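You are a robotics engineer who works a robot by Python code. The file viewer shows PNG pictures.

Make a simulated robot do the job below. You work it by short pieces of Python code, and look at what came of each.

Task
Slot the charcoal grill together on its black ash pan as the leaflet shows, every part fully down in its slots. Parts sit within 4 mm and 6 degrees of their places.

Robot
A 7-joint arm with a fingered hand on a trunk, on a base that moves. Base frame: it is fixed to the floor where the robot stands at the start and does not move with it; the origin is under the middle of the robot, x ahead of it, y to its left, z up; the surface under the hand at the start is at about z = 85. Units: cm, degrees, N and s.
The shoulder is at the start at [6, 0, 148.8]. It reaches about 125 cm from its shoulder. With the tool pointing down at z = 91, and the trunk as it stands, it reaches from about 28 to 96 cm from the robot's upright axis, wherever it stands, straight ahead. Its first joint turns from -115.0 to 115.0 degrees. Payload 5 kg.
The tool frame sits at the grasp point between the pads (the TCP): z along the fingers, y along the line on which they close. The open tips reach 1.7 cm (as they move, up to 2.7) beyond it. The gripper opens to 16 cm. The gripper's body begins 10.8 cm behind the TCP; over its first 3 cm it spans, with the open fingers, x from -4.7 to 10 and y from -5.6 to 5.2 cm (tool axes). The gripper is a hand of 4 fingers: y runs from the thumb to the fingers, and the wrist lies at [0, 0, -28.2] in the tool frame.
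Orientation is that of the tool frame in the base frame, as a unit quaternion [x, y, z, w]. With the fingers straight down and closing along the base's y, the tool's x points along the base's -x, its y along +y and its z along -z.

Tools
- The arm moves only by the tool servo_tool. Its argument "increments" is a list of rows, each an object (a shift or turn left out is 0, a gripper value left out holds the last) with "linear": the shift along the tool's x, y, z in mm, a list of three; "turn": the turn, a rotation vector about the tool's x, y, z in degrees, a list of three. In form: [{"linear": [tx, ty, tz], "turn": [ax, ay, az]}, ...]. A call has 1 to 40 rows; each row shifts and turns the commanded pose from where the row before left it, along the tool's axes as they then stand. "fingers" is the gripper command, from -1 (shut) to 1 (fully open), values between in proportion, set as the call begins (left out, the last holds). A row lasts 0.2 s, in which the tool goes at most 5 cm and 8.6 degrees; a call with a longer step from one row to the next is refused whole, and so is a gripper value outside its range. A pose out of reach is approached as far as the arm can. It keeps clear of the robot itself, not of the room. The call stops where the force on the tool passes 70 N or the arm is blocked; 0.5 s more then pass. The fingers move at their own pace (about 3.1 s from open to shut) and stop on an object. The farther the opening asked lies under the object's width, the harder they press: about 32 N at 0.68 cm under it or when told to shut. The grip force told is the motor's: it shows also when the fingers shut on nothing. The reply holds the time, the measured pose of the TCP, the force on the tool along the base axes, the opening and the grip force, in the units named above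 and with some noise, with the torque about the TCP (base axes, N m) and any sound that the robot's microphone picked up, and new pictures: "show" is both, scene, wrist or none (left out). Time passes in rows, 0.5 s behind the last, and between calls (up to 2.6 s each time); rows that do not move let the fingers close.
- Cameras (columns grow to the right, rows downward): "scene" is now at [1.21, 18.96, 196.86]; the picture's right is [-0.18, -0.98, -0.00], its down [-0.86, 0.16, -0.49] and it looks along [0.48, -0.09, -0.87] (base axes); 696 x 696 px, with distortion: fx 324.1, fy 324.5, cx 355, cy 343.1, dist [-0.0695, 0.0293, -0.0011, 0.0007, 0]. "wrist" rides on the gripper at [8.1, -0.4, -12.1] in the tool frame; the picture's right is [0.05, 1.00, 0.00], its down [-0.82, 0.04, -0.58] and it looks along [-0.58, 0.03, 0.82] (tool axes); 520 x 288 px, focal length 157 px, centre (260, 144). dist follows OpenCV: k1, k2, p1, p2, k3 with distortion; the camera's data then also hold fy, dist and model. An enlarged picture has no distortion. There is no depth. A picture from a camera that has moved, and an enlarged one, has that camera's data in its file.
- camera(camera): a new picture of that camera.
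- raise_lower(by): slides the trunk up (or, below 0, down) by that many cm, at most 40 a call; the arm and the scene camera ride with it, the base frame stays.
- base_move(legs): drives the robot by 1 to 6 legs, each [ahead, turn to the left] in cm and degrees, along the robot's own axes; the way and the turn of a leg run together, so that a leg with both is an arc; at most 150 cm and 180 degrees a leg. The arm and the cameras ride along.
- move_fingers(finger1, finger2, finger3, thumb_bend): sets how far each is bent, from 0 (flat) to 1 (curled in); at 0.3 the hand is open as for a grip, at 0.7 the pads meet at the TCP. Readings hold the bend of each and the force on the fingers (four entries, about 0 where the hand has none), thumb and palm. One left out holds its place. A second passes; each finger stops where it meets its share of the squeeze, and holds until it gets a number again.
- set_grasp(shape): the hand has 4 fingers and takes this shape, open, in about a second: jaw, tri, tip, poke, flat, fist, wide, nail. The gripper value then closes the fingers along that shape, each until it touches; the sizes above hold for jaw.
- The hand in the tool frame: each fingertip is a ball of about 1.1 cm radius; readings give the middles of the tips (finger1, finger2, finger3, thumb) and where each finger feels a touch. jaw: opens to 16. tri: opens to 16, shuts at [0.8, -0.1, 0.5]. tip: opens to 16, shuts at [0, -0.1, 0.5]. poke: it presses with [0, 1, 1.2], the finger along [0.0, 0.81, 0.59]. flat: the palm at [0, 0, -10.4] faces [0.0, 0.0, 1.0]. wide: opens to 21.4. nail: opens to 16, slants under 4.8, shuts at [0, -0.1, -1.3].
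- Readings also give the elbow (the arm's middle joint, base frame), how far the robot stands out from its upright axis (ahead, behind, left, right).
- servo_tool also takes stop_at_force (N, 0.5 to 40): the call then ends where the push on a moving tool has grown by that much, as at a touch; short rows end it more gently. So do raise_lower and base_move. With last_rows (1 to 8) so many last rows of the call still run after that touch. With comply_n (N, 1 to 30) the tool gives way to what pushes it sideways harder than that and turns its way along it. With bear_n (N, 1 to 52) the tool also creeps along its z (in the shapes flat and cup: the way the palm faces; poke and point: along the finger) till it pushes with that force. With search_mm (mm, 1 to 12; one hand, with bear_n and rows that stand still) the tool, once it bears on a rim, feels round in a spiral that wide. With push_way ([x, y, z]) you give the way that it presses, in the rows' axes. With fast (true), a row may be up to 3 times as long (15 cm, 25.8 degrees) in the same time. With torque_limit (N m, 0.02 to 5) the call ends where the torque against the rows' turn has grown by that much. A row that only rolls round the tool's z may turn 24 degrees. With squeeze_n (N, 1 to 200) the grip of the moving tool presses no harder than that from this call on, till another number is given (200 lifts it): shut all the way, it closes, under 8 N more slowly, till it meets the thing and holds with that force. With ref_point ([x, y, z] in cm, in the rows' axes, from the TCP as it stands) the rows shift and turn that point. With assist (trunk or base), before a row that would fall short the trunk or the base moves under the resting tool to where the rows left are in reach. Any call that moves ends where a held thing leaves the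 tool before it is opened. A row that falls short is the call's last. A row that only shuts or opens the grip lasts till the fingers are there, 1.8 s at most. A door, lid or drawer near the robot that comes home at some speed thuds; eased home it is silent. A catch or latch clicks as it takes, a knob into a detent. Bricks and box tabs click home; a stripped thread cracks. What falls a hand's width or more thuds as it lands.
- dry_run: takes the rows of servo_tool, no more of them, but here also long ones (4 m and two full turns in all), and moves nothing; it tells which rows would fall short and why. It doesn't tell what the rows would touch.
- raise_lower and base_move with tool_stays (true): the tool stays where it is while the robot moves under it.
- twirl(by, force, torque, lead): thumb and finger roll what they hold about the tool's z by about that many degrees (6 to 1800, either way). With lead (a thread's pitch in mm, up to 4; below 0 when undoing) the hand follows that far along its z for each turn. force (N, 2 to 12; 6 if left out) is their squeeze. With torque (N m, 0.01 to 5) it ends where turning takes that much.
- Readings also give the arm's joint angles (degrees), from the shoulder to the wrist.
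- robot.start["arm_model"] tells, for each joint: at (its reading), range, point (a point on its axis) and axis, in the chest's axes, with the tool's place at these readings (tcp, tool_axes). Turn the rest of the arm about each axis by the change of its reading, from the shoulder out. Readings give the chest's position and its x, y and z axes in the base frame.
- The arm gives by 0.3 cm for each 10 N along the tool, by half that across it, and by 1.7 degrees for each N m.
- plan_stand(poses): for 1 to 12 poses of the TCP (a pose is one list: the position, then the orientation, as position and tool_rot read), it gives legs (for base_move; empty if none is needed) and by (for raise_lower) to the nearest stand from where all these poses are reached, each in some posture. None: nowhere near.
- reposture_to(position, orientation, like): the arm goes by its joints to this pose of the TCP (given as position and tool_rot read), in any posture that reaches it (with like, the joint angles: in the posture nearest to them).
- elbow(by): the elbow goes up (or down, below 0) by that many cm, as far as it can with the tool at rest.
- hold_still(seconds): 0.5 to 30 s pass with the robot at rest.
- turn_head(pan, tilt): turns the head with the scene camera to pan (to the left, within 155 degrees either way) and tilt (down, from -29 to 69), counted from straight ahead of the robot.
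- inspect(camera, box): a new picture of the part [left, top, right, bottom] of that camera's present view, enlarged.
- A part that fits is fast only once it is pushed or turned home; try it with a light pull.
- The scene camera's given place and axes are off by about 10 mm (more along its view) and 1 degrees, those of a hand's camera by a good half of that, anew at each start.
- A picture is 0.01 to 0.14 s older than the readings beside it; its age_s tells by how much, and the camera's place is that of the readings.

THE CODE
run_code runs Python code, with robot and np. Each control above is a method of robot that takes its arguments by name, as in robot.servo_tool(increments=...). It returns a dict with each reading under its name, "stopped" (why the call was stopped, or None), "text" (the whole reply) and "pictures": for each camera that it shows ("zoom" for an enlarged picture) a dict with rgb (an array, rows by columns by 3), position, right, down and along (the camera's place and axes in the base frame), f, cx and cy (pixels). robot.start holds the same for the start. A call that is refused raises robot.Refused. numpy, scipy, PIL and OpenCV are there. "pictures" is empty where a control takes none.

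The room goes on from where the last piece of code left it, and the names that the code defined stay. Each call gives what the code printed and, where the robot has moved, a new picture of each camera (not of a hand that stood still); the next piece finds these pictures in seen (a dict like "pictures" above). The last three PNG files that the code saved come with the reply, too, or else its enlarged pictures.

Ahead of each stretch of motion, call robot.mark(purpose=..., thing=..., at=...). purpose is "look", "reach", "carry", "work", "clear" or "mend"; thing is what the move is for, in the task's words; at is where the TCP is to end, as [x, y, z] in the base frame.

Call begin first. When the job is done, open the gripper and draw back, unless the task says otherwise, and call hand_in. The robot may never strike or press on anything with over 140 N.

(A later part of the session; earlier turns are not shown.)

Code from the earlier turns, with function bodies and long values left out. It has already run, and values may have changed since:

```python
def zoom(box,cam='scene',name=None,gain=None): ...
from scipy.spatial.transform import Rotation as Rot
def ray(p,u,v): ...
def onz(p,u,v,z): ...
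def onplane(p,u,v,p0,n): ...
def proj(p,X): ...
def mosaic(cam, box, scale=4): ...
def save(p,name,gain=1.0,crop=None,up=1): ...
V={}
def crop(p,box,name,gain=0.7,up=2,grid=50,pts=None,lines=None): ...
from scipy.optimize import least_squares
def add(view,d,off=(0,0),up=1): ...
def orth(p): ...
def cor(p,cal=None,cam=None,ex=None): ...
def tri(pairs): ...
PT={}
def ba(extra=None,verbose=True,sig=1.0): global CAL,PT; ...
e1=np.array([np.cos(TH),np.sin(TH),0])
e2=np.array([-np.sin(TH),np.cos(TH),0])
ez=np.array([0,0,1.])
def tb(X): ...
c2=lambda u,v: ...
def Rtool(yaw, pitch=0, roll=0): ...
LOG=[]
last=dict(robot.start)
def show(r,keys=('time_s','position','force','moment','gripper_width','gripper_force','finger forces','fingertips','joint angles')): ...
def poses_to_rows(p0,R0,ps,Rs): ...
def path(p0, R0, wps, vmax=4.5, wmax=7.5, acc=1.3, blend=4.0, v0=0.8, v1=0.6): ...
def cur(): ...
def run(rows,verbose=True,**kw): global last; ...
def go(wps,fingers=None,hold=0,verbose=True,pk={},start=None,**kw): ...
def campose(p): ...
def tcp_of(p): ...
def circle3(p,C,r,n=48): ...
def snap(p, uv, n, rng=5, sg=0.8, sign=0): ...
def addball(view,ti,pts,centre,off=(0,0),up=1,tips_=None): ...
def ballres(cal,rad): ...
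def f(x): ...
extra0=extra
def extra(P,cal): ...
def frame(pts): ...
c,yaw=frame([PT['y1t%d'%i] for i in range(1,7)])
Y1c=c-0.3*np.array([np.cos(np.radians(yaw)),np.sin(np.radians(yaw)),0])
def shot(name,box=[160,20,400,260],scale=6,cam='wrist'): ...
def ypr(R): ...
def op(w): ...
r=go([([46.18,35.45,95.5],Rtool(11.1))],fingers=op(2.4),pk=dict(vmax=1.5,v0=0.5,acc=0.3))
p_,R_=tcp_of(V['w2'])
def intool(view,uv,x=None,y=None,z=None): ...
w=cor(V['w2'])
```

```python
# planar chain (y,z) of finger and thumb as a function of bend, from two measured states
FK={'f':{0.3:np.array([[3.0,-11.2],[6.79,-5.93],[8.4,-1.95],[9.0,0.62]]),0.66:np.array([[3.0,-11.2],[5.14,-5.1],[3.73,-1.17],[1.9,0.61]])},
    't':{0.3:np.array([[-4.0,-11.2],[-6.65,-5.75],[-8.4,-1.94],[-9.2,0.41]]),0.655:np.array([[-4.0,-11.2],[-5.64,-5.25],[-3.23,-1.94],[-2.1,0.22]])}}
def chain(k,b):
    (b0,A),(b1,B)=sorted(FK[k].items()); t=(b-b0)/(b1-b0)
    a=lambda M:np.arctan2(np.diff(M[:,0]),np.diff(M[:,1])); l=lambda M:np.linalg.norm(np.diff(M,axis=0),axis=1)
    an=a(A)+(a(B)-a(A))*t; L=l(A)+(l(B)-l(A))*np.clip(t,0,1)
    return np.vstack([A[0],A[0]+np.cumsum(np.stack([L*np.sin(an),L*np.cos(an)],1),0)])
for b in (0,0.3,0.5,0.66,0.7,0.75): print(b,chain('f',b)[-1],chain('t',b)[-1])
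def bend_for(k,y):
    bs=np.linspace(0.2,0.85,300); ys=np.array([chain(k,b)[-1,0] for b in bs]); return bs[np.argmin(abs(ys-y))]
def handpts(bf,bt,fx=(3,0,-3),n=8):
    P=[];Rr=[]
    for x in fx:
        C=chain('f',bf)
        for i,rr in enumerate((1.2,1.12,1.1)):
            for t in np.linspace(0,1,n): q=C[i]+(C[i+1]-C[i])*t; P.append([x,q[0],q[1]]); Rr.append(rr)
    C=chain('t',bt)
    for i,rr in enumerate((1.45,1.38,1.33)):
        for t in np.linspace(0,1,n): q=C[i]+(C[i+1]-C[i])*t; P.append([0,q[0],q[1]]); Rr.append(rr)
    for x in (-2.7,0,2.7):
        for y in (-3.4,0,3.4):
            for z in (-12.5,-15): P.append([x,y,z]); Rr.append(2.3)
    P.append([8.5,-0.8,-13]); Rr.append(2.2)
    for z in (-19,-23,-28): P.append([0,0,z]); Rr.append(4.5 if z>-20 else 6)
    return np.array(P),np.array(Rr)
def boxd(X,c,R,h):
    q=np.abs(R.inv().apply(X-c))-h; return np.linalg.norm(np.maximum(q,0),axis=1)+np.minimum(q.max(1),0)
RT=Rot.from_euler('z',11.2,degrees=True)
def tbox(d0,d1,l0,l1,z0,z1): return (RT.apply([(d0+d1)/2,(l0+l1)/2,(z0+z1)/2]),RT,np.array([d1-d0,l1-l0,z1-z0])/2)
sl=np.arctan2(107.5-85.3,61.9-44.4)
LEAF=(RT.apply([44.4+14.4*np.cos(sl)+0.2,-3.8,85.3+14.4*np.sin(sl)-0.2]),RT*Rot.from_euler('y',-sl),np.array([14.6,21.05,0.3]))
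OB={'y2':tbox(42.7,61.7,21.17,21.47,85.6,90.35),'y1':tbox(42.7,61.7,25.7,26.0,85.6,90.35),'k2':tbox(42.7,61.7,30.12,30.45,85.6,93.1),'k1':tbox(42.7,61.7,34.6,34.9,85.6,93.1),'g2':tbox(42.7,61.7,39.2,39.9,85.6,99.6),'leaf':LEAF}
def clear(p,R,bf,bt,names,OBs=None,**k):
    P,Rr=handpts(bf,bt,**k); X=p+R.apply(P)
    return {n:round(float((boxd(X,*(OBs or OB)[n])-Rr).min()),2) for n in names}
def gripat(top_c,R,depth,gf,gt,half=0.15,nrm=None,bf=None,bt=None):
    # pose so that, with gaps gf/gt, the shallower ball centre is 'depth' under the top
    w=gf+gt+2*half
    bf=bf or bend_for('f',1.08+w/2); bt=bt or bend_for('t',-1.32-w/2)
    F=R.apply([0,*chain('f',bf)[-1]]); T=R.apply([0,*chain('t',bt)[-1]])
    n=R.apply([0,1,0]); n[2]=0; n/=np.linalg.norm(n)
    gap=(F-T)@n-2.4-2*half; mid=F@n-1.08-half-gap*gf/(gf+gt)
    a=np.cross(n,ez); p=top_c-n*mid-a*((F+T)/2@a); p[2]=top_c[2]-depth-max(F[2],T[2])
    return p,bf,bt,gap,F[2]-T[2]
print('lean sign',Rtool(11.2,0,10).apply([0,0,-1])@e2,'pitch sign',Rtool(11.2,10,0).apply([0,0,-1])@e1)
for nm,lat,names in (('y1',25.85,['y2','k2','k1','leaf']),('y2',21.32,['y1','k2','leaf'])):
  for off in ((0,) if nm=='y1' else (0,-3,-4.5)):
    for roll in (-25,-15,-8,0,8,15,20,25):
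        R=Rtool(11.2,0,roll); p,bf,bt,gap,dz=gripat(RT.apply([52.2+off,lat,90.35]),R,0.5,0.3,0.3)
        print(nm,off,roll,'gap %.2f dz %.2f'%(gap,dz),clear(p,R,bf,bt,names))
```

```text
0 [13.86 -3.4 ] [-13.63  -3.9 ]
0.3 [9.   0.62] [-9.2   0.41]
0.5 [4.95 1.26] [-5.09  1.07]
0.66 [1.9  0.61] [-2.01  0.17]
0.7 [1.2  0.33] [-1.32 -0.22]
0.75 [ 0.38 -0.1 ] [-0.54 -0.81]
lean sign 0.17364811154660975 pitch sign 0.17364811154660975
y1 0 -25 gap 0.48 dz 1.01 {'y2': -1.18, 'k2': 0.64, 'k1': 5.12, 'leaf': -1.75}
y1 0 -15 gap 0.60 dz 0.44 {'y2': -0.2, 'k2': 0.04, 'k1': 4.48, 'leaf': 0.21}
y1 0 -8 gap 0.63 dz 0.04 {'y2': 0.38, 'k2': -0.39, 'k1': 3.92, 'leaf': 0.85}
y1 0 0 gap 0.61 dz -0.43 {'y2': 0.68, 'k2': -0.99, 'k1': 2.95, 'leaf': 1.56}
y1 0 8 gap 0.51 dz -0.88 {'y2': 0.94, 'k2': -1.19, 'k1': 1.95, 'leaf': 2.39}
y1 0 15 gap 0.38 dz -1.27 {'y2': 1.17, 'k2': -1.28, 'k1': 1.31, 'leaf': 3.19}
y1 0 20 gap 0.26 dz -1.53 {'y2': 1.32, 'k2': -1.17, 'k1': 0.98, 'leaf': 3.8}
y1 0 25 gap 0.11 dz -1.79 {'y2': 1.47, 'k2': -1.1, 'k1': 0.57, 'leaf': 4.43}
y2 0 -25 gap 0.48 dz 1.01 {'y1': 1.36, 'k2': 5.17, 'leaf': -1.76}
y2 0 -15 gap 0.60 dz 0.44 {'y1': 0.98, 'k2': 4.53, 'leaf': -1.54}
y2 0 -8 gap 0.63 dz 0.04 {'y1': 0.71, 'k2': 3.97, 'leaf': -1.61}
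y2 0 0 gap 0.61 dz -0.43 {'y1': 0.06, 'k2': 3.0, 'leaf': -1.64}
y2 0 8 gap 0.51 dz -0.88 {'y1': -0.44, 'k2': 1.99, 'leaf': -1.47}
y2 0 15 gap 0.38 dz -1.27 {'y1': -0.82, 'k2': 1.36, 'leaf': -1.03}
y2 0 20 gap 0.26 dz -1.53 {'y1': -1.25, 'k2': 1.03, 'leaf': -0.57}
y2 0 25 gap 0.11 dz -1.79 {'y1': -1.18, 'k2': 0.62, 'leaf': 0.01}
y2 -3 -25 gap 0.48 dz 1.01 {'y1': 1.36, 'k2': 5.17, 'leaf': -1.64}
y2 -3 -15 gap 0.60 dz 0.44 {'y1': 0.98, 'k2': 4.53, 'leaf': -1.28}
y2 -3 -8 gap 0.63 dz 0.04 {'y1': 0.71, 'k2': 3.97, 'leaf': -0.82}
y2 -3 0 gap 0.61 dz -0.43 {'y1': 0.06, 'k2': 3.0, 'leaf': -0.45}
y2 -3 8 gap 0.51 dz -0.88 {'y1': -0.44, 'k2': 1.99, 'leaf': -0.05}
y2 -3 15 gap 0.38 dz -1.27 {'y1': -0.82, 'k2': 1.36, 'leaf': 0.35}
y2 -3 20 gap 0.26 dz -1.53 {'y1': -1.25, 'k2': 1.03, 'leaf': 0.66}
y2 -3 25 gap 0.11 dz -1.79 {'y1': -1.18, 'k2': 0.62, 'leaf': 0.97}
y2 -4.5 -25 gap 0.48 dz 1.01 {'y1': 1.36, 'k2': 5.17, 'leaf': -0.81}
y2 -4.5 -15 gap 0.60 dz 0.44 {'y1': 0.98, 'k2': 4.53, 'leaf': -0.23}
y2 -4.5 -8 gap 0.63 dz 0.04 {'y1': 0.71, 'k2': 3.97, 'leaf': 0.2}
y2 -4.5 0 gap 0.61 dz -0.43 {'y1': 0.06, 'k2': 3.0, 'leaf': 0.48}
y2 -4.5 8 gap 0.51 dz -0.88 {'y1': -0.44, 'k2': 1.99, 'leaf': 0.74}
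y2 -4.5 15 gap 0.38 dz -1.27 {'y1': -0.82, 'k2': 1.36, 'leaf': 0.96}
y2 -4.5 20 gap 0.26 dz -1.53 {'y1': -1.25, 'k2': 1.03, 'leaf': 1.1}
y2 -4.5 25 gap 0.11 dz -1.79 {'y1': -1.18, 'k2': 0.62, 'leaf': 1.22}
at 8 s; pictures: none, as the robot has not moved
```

```python
add('w2',{'y1e':(473,69),'y1t1':(444,499),'y1t2':(431,676),'y1t3':(421,828),'y1t4':(411,960),'y1t5':(403,1075),'y1t6':(396,1177),'y1f':(387,1319),'y2e':(44,43),'y2t1':(81,481),'y2t2':(96,660),'y2t3':(109,813),'y2t4':(122,946)},(360,40),1.6)
add('w2',{'lsN':(397,385),'lsF':(419,602),'lfBL':(260,169),'g2h1':(1279,430),'g2h2':(1225,529),'g2h3':(1178,616),'pNLb':(764,970),'pNLt':(778,1040),'pn1':(715,999),'pn2':(567,1000),'pf1':(695,1171),'pf2':(579,1172),'pFLt':(743,1209)})
ba(extra)
for n in ['y1e','y1f','y1t1','y1t3','y1t4','y1t6','y2e','y2t1','y2t3','y2t4','y2t6','pNLb','pNLt','pn1','pn2','pf2','pf3','lfBL','k2f','lsN']: print(n,PT[n],tb(PT[n]))
shot('w2z',[205,5,292,150],6)
crop(V['w2z'],[0,0,200,800],'c1.png',up=2,gain=0.9)
r=robot.hold_still(seconds=0.5); show(r); print(r['bend'])
q=robot.camera(camera='wrist')['pictures']['wrist']; print(tcp_of(q)[0],ypr(tcp_of(q)[1]))
```

```text
wrist [-0.34 -0.3  -0.06 -0.36 -0.28  0.29 -0.  ] +- [0.04 0.03 0.04 0.12 0.1  0.05 0.  ]
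scene [-0.57 -1.39 -0.74 -0.84 -0.23 -0.45  0.  ] +- [0.27 0.3  0.27 0.16 0.12 0.06 0.  ]
s0 n 68 rms 0.64 ex [0. 0. 0. 0. 0. 0.] []
w0 n 27 rms 0.43 ex [ 0.01  0.    0.01  0.   -0.01  0.  ] []
w1 n 41 rms 0.48 ex [-0.03 -0.06 -0.   -0.02  0.02 -0.03] []
w2 n 26 rms 0.49 ex [ 0.01  0.05 -0.01  0.02 -0.01  0.01] []
y1e [36.82 33.64 90.51] [42.67 25.81 90.51]
y1f [55.16 37.21 90.41] [61.36 25.73 90.41]
y1t1 [40.91 34.45 90.4 ] [46.84 25.81 90.4 ]
y1t3 [45.23 35.29 90.39] [51.24 25.79 90.39]
y1t4 [47.39 35.69 90.4 ] [53.44 25.76 90.4 ]
y1t6 [51.69 36.53 90.4 ] [57.83 25.75 90.4 ]
y2e [37.67 29.22 90.4 ] [42.65 21.31 90.4 ]
y2t1 [41.77 30.02 90.39] [46.83 21.29 90.39]
y2t3 [46.09 30.85 90.39] [51.22 21.27 90.39]
y2t4 [48.23 31.29 90.39] [53.41 21.28 90.39]
y2t6 [52.54 32.13 90.39] [57.8  21.26 90.39]
pNLb [65.67 47.42 84.83] [73.66 33.7  84.83]
pNLt [65.68 47.42 88.36] [73.66 33.69 88.36]
pn1 [66.28 45.08 86.36] [73.8  31.28 86.36]
pn2 [67.94 38.74 86.36] [74.19 24.74 86.36]
pf2 [83.29 42.78 86.37] [90.04 25.71 86.37]
pf3 [86.32 31.13 86.36] [90.74 13.69 86.36]
lfBL [40.07 25.41 85.41] [44.26 17.1  85.41]
k2f [54.25 41.59 92.86] [61.32 30.21 92.86]
lsN [43.99 28.95 85.56] [48.79 19.81 85.56]
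stopped: None | ypr [11.14  0.13 -0.1 ] | time_s 8.2 | position [46.2, 35.66, 95.34] | force [-0.2, -0.6, -0.1] | moment [0.0, -0.03, 0.01] | gripper_width 2.35 | gripper_force 0.2 | finger forces [0.0, 0.0, 0.0, 0.0, 0.1, 0.0] | fingertips [[3.07, 2.26, 0.61], [-0.03, 2.13, 0.54], [-3.01, 2.17, 0.61], [0.01, -2.41, 0.35]] | joint angles [-42.8, 61.2, -1.5, 114.3, 15.4, 4.8, -74.4]
   extra: {'mean force': [-0.06, 0.15, 0.28]}
[0.64, 0.64, 0.64, 0.64]
[46.17 35.4  95.43] [11.09  0.13 -0.23]
at 8 s; pictures: scene, wrist, c1.png
```

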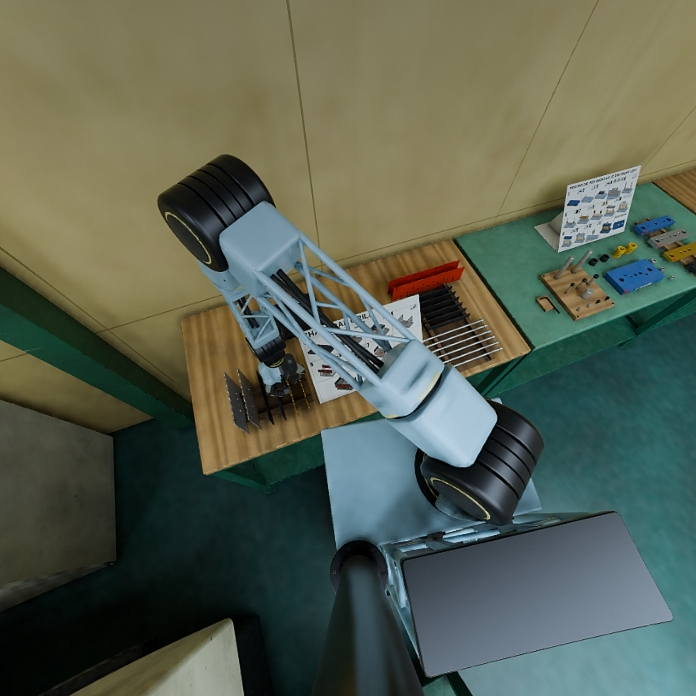

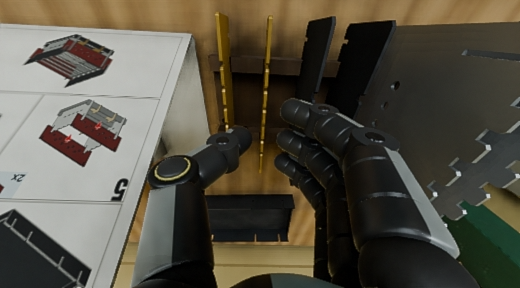

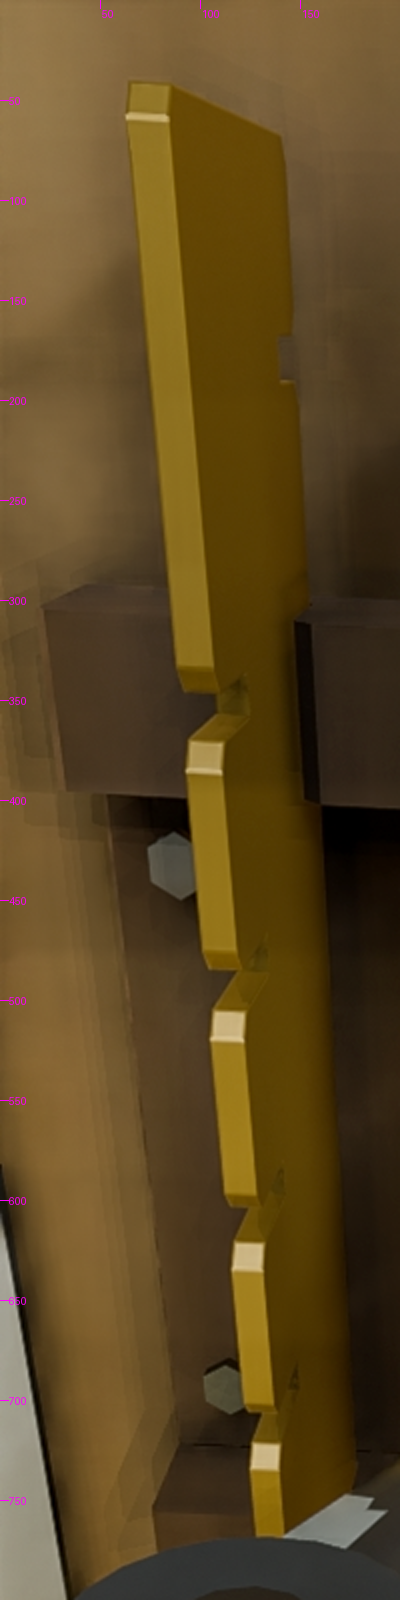

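```python
V_SIG=np.array([.15,.15,.15,.08,.08,.08])
ba(extra)
for v,rd in (('w0',robot.start),('w1',V['w1']['rd']),('w2',V['w2']['rd'])):
    p_,R_=tcp_of(V[v]); print(v,'reading-cam',np.array(rd['position'])-p_,'ex',V[v]['ex'], 'chest',rd['chest position'])
print(np.linalg.norm(PT['y1t6']-PT['y1t1']),np.linalg.norm(PT['y1t3']-PT['y2t3']),np.linalg.norm(PT['pf1']-PT['pf4']),np.linalg.norm(PT['pf2']-PT['pf3']),np.linalg.norm(PT['pFLt']-PT['pFRt']),np.linalg.norm(PT['r1L']-PT['r5L'])/4,np.linalg.norm(PT['b1R']-PT['b6R'])/5)
am=robot.start['arm_model']
def fk(q,rd=None):
    T=np.eye(4); T[:3,:3]=np.array(am['tool_axes']).T; T[:3,3]=am['tcp']
    for i in range(6,-1,-1):
        Rj=Rot.from_rotvec(np.array(am['axis'][i])*np.radians(q[i]-am['at'][i])).as_matrix(); A=np.eye(4); A[:3,:3]=Rj; A[:3,3]=np.array(am['point'][i])-Rj@np.array(am['point'][i]); T=A@T
    if rd: T[:3,3]+=rd['chest position']
    return T
for rd in (robot.start,V['w1']['rd'],V['w2']['rd']): print(fk(rd['joint angles'],rd)[:3,3],rd['position'])
for n in ['y1t3','y2t3','y2e','pn2','pNLb']: print(n,PT[n],tb(PT[n]))
w=cor(V['w2z'],ex=V['w2']['ex']); a=tb(PT['y2t1'])[1]+0.15
for n,uv in [('top end',(172,86)),('bot end',(281,135)),('notch a',(279,337)),('notch b',(281,383)),('notch mouth',(297,385)),('slot top',(217,692)),('slot bot a',(246,674)),('slot bot b',(250,716)),('ch',(225,741)),('ch2',(223,772)),('ch0',(214,666))]:
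    print(n,tb(onplane(w,uv[0]/2,uv[1]/2,RT.apply([50,a,88]),e2)))
```

```text
wrist [-0.38 -0.33 -0.07 -0.48 -0.15  0.27 -0.  ] +- [0.05 0.05 0.04 0.17 0.14 0.06 0.  ]
scene [-0.45 -1.19 -0.68 -0.74 -0.29 -0.5  -0.  ] +- [0.38 0.41 0.38 0.21 0.18 0.12 0.  ]
s0 n 68 rms 0.62 ex [0.02 0.01 0.02 0.   0.01 0.01] []
w0 n 27 rms 0.42 ex [ 0.04  0.02  0.03 -0.01 -0.02  0.03] []
w1 n 41 rms 0.46 ex [-0.08 -0.09 -0.01 -0.02  0.01 -0.05] []
w2 n 26 rms 0.48 ex [ 0.01  0.05 -0.03  0.04 -0.   -0.  ] []
w0 reading-cam [0.01 0.05 0.07] ex [ 0.04  0.02  0.03 -0.01 -0.02  0.03] chest [0.05, -0.01, 148.81]
w1 reading-cam [ 0.05  0.03 -0.04] ex [-0.08 -0.09 -0.01 -0.02  0.01 -0.05] chest [0.04, 0.06, 148.91]
w2 reading-cam [ 0.03  0.26 -0.09] ex [ 0.01  0.05 -0.03  0.04 -0.   -0.  ] chest [0.01, 0.07, 148.91]
10.984668048584059 4.510099296912328 25.045789591432758 12.039717306247548 29.885249314266737 2.79041167208662 2.9948729275809627
[ 44.65 -39.57 110.52] [44.59, -39.63, 110.51]
[ 45.64  35.63 110.66] [45.63, 35.55, 110.6]
[46.26 35.63 95.43] [46.2, 35.64, 95.35]
y1t3 [45.23 35.29 90.4 ] [51.24 25.79 90.4 ]
y2t3 [46.09 30.86 90.39] [51.23 21.28 90.39]
y2e [37.68 29.22 90.38] [42.66 21.31 90.38]
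pn2 [67.94 38.78 86.38] [74.2  24.78 86.38]
pNLb [65.66 47.45 84.87] [73.65 33.73 84.87]
top end [42.54 21.4  90.02]
bot end [42.52 21.4  85.32]
notch a [44.02 21.4  86.1 ]
notch b [44.37 21.4  86.15]
notch mouth [44.41 21.4  85.22]
slot top [46.37 21.4  90.22]
slot bot a [46.42 21.4  88.92]
slot bot b [46.76 21.4  88.88]
ch [46.77 21.4  90.06]
ch2 [46.97 21.4  90.25]
ch0 [46.18 21.4  90.25]
at 8 s; pictures: none, as the robot has not moved
```

```python
LOG.append(({},0,{k:v for k,v in r.items() if k!='pictures'})); last=r
shot('w3',[140,90,400,190],5)
w=cor(V['w3']); p_,R_=tcp_of(V['w3'])
crop(w,[0,0,1300,500],'c1.png',up=1,gain=0.55,lines=[circle3(w,p_+R_.apply(t),[1.08,1.32][i==3]) for i,t in enumerate([[3,2.19,0.59],[0,2.19,0.59],[-3,2.19,0.59],[0,-2.41,0.35]])])
```

```text
at 8 s; pictures: c1.png
```

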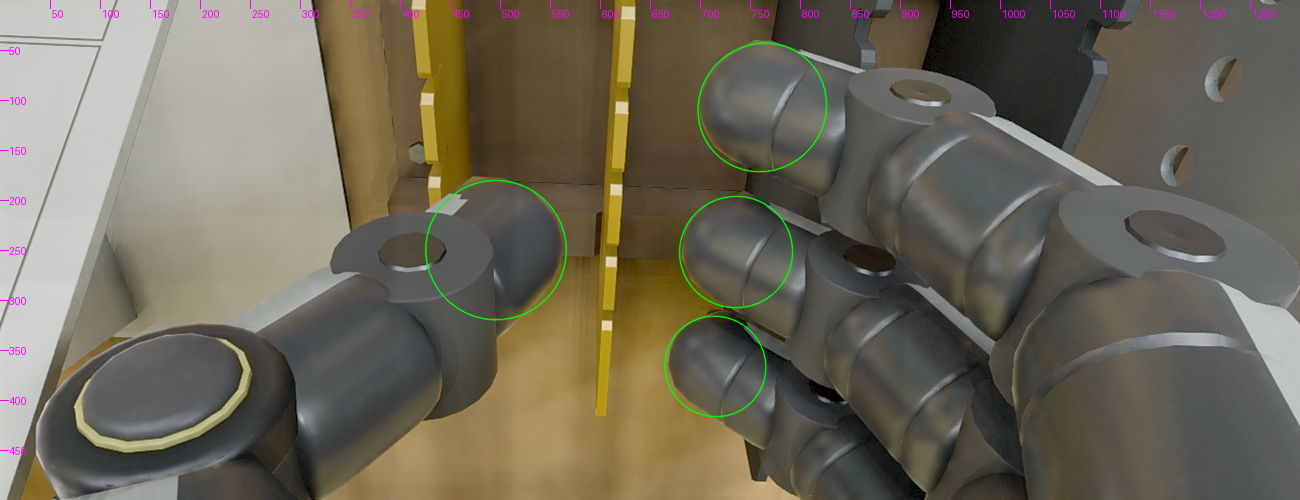

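```python
J={}
for n,uv,x in [('f1 DIP',(920,91),4.15),('f2 DIP',(870,257),1.15),('f1 PIP',(1175,235),4.3),('th IP',(412,251),1.45),('th MCP',(162,391),1.7)]:
    J[n]=intool('w3',uv,x=x); print(n,J[n])
for n,uv,x in [('f1 DIP',(1342,170),4.15),('f1 PIP',(1463,320),4.3),('th IP',(227,281),1.45),('th MCP',(200,450),1.7)]:
    J[n+'o']=intool('w1b',np.array(uv)/1.2,x=x); print(n,J[n+'o'])
FK={'f':{0.3:np.array([[3.0,-11.2],J['f1 PIPo'][1:],J['f1 DIPo'][1:],[9.0,0.62]]),0.64:np.array([[3.0,-11.2],J['f1 PIP'][1:],J['f1 DIP'][1:],[2.19,0.59]])},
    't':{0.3:np.array([[-4.0,-11.2],J['th MCPo'][1:],J['th IPo'][1:],[-9.2,0.41]]),0.64:np.array([[-4.0,-11.2],J['th MCP'][1:],J['th IP'][1:],[-2.41,0.35]])}}
for b in (0.5,0.66,0.7): print(b,chain('f',b)[-1],chain('t',b)[-1])
OB.update({'y2':tbox(42.55,61.55,21.13,21.43,85.3,90.45),'y1':tbox(42.55,61.55,25.6,25.95,85.3,90.45),'k2':tbox(42.55,61.55,30.06,30.4,85.3,93.1)})
for off in (-4.6,):
  for roll in (-8,-6,-4,-2):
    for g in (0.45,0.0):
        R=Rtool(11.1,0,roll); p,bf,bt,gap,dz=gripat(RT.apply([52.05+off,21.28,90.45]),R,0.8,max(g,1e-3),max(g,1e-3))
        print(off,roll,g,p,'gap %.2f dz %.2f'%(gap,dz),clear(p,R,bf,bt,['y1','k2','leaf']))
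```

```text
f1 DIP [ 4.15  4.03 -1.17]
f2 DIP [ 1.15  4.06 -1.1 ]
f1 PIP [ 4.3   5.33 -5.14]
th IP [ 1.45 -3.46 -1.86]
th MCP [ 1.7  -5.71 -5.29]
f1 DIP [ 4.15  8.39 -1.96]
f1 PIP [ 4.3   6.85 -5.89]
th IP [ 1.45 -8.4  -1.96]
th MCP [ 1.7  -6.64 -5.77]
0.5 [4.88 1.2 ] [-5.12  1.07]
0.66 [1.83 0.45] [-2.05  0.18]
0.7 [1.15 0.14] [-1.37 -0.22]
-4.6 -8 0.45 [42.42 30.06 89.8 ] gap 0.89 dz 0.23 {'y1': 0.26, 'k2': 3.7, 'leaf': 0.12}
-4.6 -8 0.0 [42.41 30.1  89.65] gap 0.01 dz 0.05 {'y1': 0.37, 'k2': 3.79, 'leaf': 0.33}
-4.6 -6 0.45 [42.42 30.07 89.86] gap 0.90 dz 0.10 {'y1': 0.17, 'k2': 3.52, 'leaf': 0.24}
-4.6 -6 0.0 [42.41 30.1  89.66] gap 0.01 dz -0.04 {'y1': 0.26, 'k2': 3.54, 'leaf': 0.42}
-4.6 -4 0.45 [42.41 30.08 89.89] gap 0.90 dz -0.02 {'y1': 0.06, 'k2': 3.33, 'leaf': 0.33}
-4.6 -4 0.0 [42.41 30.1  89.6 ] gap 0.01 dz -0.13 {'y1': 0.13, 'k2': 3.28, 'leaf': 0.49}
-4.6 -2 0.45 [42.41 30.09 89.83] gap 0.89 dz -0.15 {'y1': -0.12, 'k2': 3.05, 'leaf': 0.38}
-4.6 -2 0.0 [42.41 30.1  89.55] gap 0.00 dz -0.23 {'y1': 0.01, 'k2': 3.02, 'leaf': 0.55}
at 8 s; pictures: none, as the robot has not moved
```

```python
R=Rtool(11.1,0,-6); p,bf,bt,gap,dz=gripat(RT.apply([52.05-4.8,21.28,90.45]),R,0.85,0.45,0.45); print(p,clear(p,R,bf,bt,['y1','k2','leaf']))
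robot.mark(purpose='reach',thing='first yellow bearer',at=[float(x) for x in p])
r=go([(p+[0,0,4.5],R),(p+[0,0,2.0],R)],fingers=op(1.4),pk=dict(vmax=1.6,v0=0.5,acc=0.4,blend=1.5,v1=0.4))
shot('w4',[130,0,390,250],5)
w=cor(V['w4']); p_,R_=tcp_of(V['w4']); print(p_,ypr(R_),fk(r['joint angles'],r)[:3,3])
crop(w,[0,0,1300,1250],'c1.png',up=0.9,gain=0.55,pts=proj(w,np.array([x for n,x in PT.items() if n[0] in 'ygpkl'])))
```

```text
[42.22 30.03 89.81] {'y1': 0.13, 'k2': 3.51, 'leaf': 0.33}
stopped: None | ypr [11.15  0.01  5.76] | time_s 10.4 | position [42.34, 30.22, 91.84] | force [0.7, -0.1, 0.1] | moment [-0.01, 0.02, -0.01] | gripper_width 1.38 | gripper_force 0.0 | finger forces [0.1, 0.1, 0.0, 0.0, 0.1, 0.0] | fingertips [[3.02, 1.8, 0.58], [-0.07, 1.83, 0.64], [-3.02, 1.7, 0.6], [-0.03, -2.01, 0.44]] | joint angles [-29.2, 65.4, 7.5, 121.7, 9.1, -9.0, -78.0]
   extra: {"joints allow a turn about the tool's z of": [340.0, -210.0]}
   cmd [42.22 30.03 91.81] err [0.12 0.19 0.03] rot err [-0.24 -0.03  0.05]
[42.12 30.12 91.91] [11.1   0.24  5.58] [42.32 30.34 91.84]
at 10 s; pictures: scene, wrist, c1.png
```

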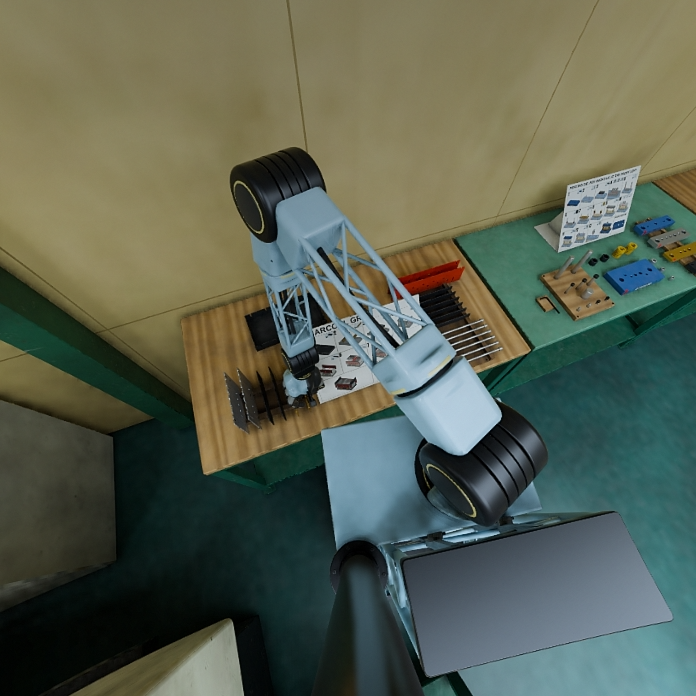

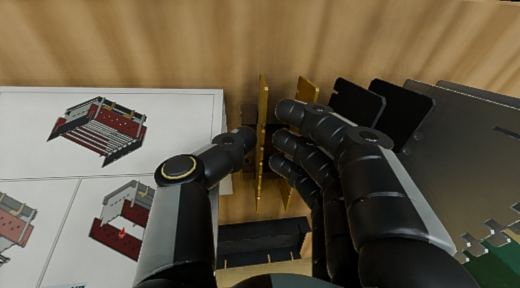

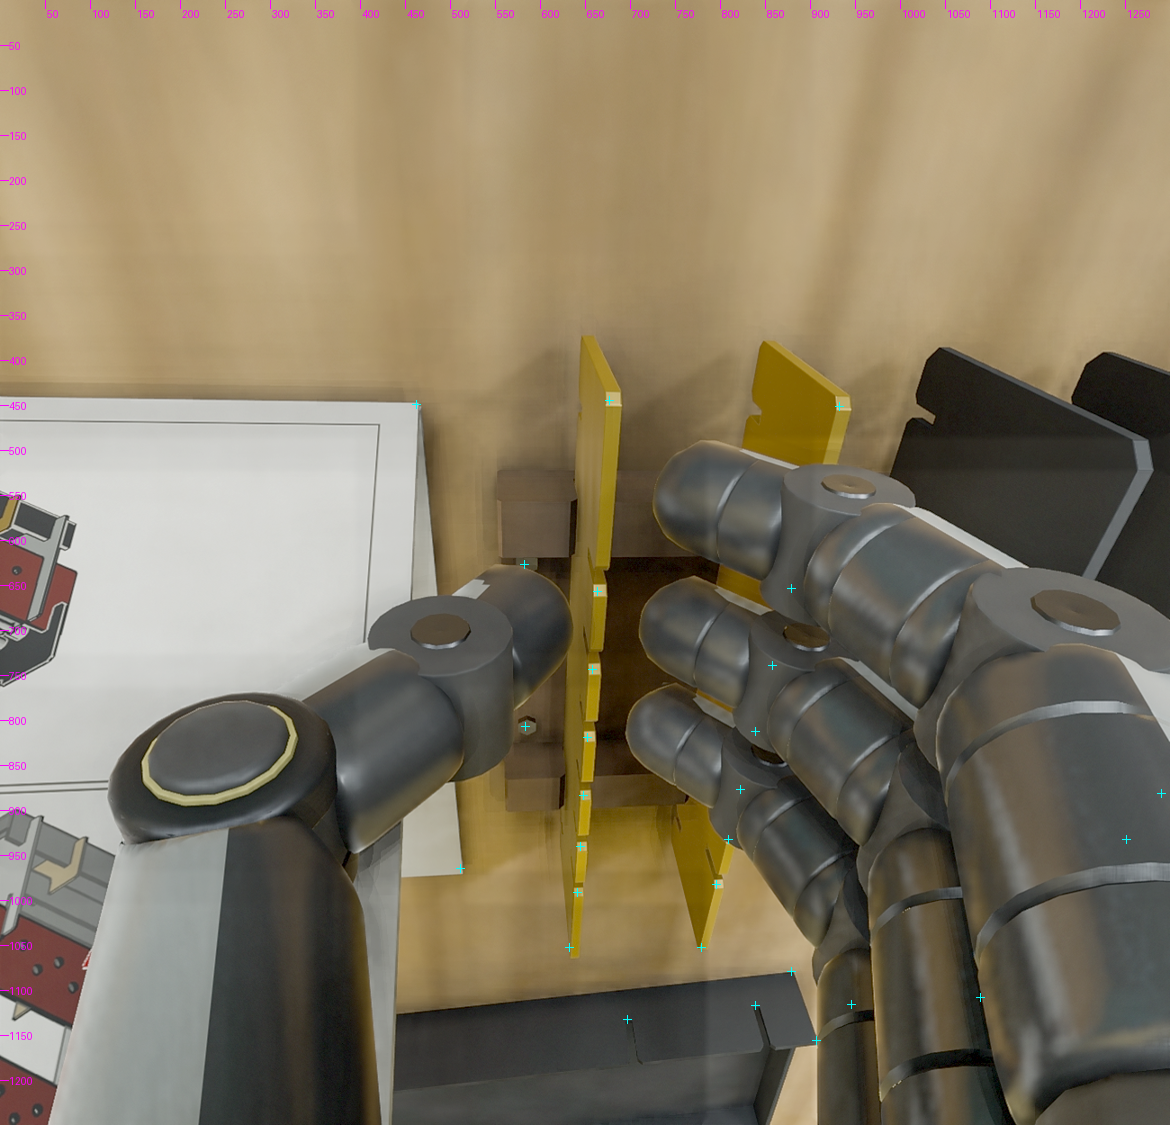

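```python
r=go([(p,R)],stop_at_force=4,pk=dict(vmax=0.6,v0=0.5,v1=0.3))
if not r['stopped']:
    r=run([{}],fingers=-1,squeeze_n=22); print(r['text'])
shot('w5',[200,60,330,250],6)
w=cor(V['w5']); p_,R_=tcp_of(V['w5']); print(p_,ypr(R_),fk(r['joint angles'],r)[:3,3])
crop(w,[0,0,1300,1250],'c1.png',up=1,gain=0.55,pts=proj(w,np.array([x for n,x in PT.items() if n[0] in 'ygpkl'])))
```

```text
stopped: None | ypr [11.14 -0.13  6.09] | time_s 11.7 | position [42.37, 30.22, 89.72] | force [-0.6, 0.0, 1.3] | moment [-0.01, -0.01, -0.04] | gripper_width 1.38 | gripper_force 0.0 | finger forces [0.0, 0.0, 0.0, 0.1, 0.9, 0.0] | fingertips [[3.02, 1.8, 0.58], [-0.07, 1.83, 0.64], [-3.02, 1.7, 0.6], [-0.03, -2.01, 0.44]] | joint angles [-27.7, 67.9, 8.8, 120.3, 13.4, -10.5, -83.5]
   extra: {'touch': [None, None, None, [-1.07, -4.36, -1.73]], "joints allow a turn about the tool's z of": [320.0, -210.0]}
   cmd [42.22 30.03 89.81] err [ 0.15  0.19 -0.09] rot err [ 0.12 -0.11  0.04]
stopped: None | ypr [11.15 -0.02  6.1 ] | time_s 13.0 | position [42.36, 30.16, 89.63] | force [0.1, -0.3, 0.0] | moment [0.0, 0.0, 0.0] | gripper_width 0.04 | gripper_force 21.9 | finger forces [6.0, 5.8, 6.2, 0.0, 18.0, 0.0] | fingertips [[3.05, 1.04, 0.61], [-0.03, 0.92, 0.62], [-3.03, 0.86, 0.67], [-0.06, -1.08, 0.32]] | joint angles [-27.6, 68.0, 8.8, 120.2, 13.3, -10.4, -83.5]
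   extra: {'mean force': [0.26, 0.13, 0.0], 'touch': [[2.98, 0.28, 0.5], [-0.03, 0.08, 0.48], [-3.0, 0.14, 0.53], [0.07, -0.24, 0.35]], "joints allow a turn about the tool's z of": [320.0, -210.0]}
time_s: 13.0
position: [42.36, 30.16, 89.63]
tool_rot: [-0.097, 0.994, 0.053, -0.005]
force: [0.1, -0.3, 0.0]
mean force: [0.26, 0.13, 0.0]
moment: [0.0, 0.0, 0.0]
gripper_width: 0.04
gripper_force: 21.9
shape: jaw
bend: [0.7, 0.7, 0.7, 0.71]
finger forces: [6.0, 5.8, 6.2, 0.0, 18.0, 0.0]
fingertips: [[3.05, 1.04, 0.61], [-0.03, 0.92, 0.62], [-3.03, 0.86, 0.67], [-0.06, -1.08, 0.32]]
touch: [[2.98, 0.28, 0.5], [-0.03, 0.08, 0.48], [-3.0, 0.14, 0.53], [0.07, -0.24, 0.35]]
joint angles: [-27.6, 68.0, 8.8, 120.2, 13.3, -10.4, -83.5]
elbow: [48.19, 22.82, 163.26]
joints allow a turn about the tool's z of: [320.0, -210.0]
trunk travel left (down, up): [-84.3, 14.7]
robot x, y, heading: [0.14, 0.14, 0.2]
stands out: [56.8, 31.0, 36.7, 35.0]
chest position: [0.05, 0.09, 148.78]
chest axes: [[1.0, 0.0, -0.0001], [0.0, 1.0, -0.0002], [0.0001, 0.0002, 1.0]]
head pan, tilt: [-10.5, 60.7]
[42.3  30.19 89.81] [11.11  0.04  5.92] [42.46 30.4  89.76]
at 13 s; pictures: scene, wrist, c1.png
```

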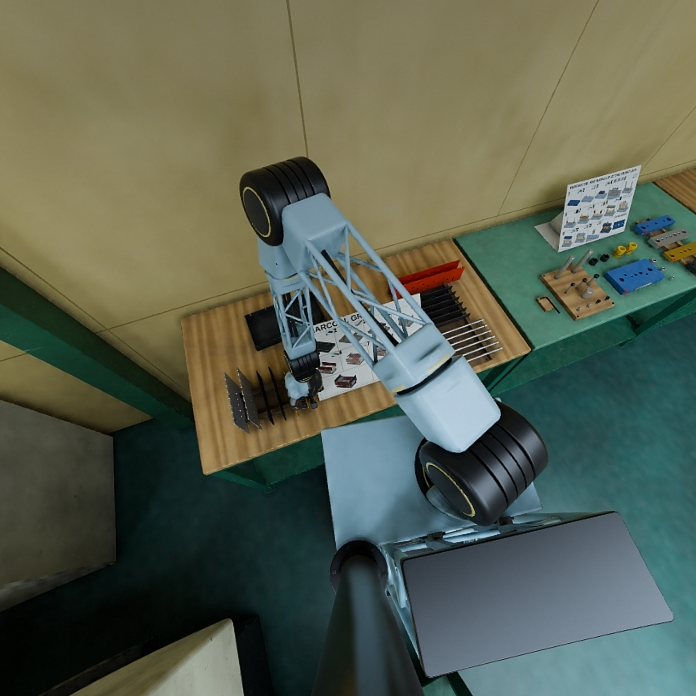

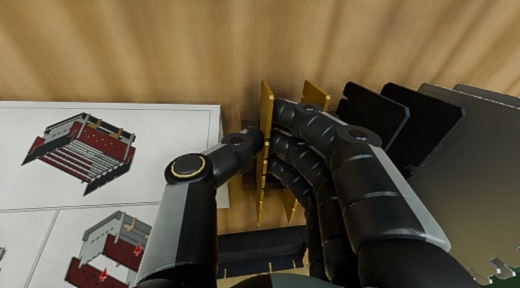

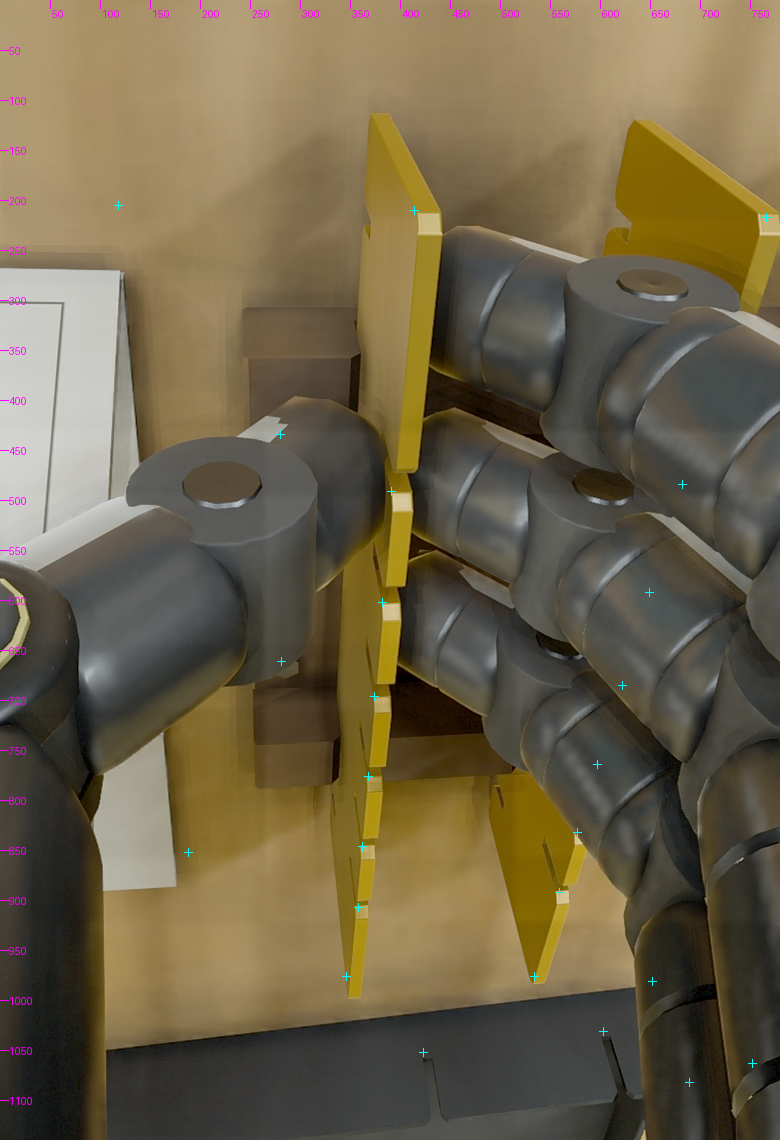

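```python
shot('s5',[285,280,440,415],6,'scene')
s=cor(V['s5']); s0=cor(V['s0'])
# leaflet corners at the start
BL=PT['lfBL'];BR=PT['lfBR']
def fTL(x):
    a,L=x; d=np.array([BL-BR]).ravel(); d/=np.linalg.norm(d); n=np.cross(d,ez); u=n*np.cos(a)+ez*np.sin(a)
    return np.concatenate([proj(s0,BL+u*L)[0]-[731,619],proj(s0,BR+u*L)[0]-[1462,383]])
so=least_squares(fTL,[1,29]); print(np.degrees(so.x[0]),so.x[1],so.fun,np.linalg.norm(BL-BR))
a,L=so.x; d=(BL-BR)/np.linalg.norm(BL-BR); u=np.cross(d,ez)*np.cos(a)+ez*np.sin(a); print(tb(BL+u*L))
crop(s,[0,0,930,810],'c1.png',up=1.5,gain=0.7,lines=[proj(s,np.array([BL,BR,BR+u*L,BL+u*L,BL]))])
w=cor(V['w5']); print(tb(onz(w,122,270,BL[2])),tb(BL),tb(onz(w,176,886,PT['lfBB'][2])),tb(PT['lfBB']))
```

```text
60.010960483737485 30.138147792688947 [-0.72  1.12 -0.23 -0.85] 41.94896836418233
[ 59.35  17.16 111.53]
[45.42 17.06 85.43] [44.28 17.13 85.43] [65.35 16.59 84.78] [63.69 17.08 84.78]
at 13 s; pictures: c1.png
```

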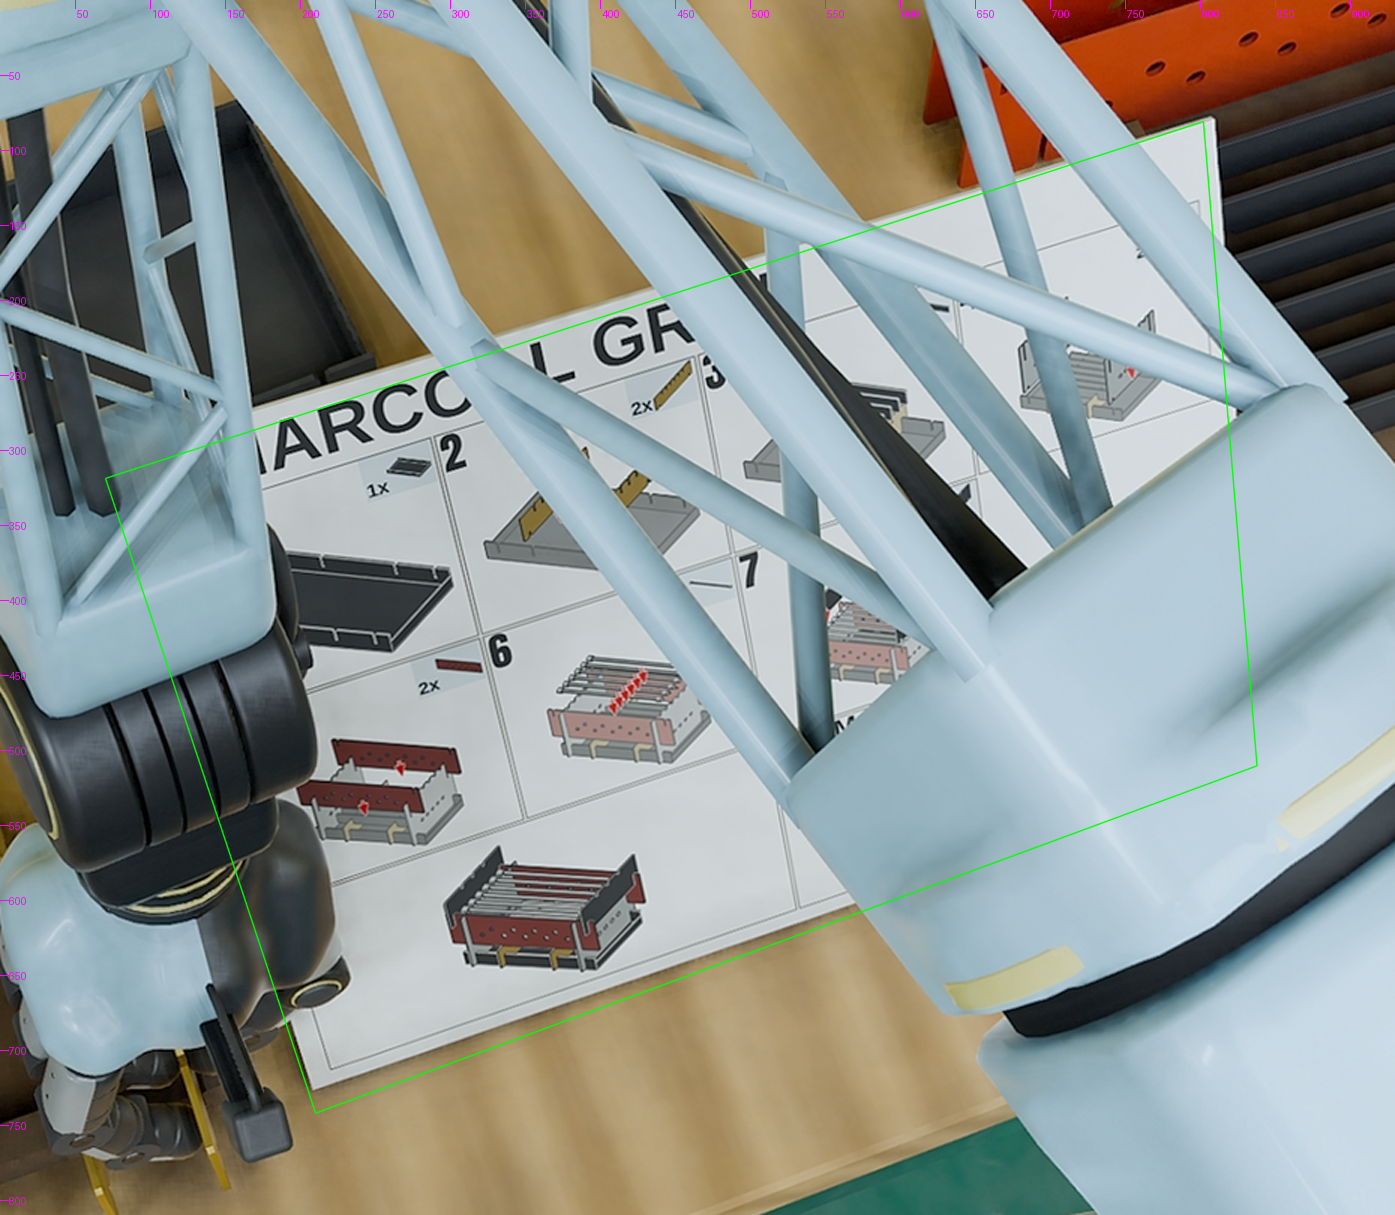

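```python
from matplotlib.path import Path as MPath
```

```text
Traceback (most recent call last):
  File "code26", line 1, in <module>
    from matplotlib.path import Path as MPath
ModuleNotFoundError: No module named 'matplotlib'
at 13 s; pictures: none, as the robot has not moved
```

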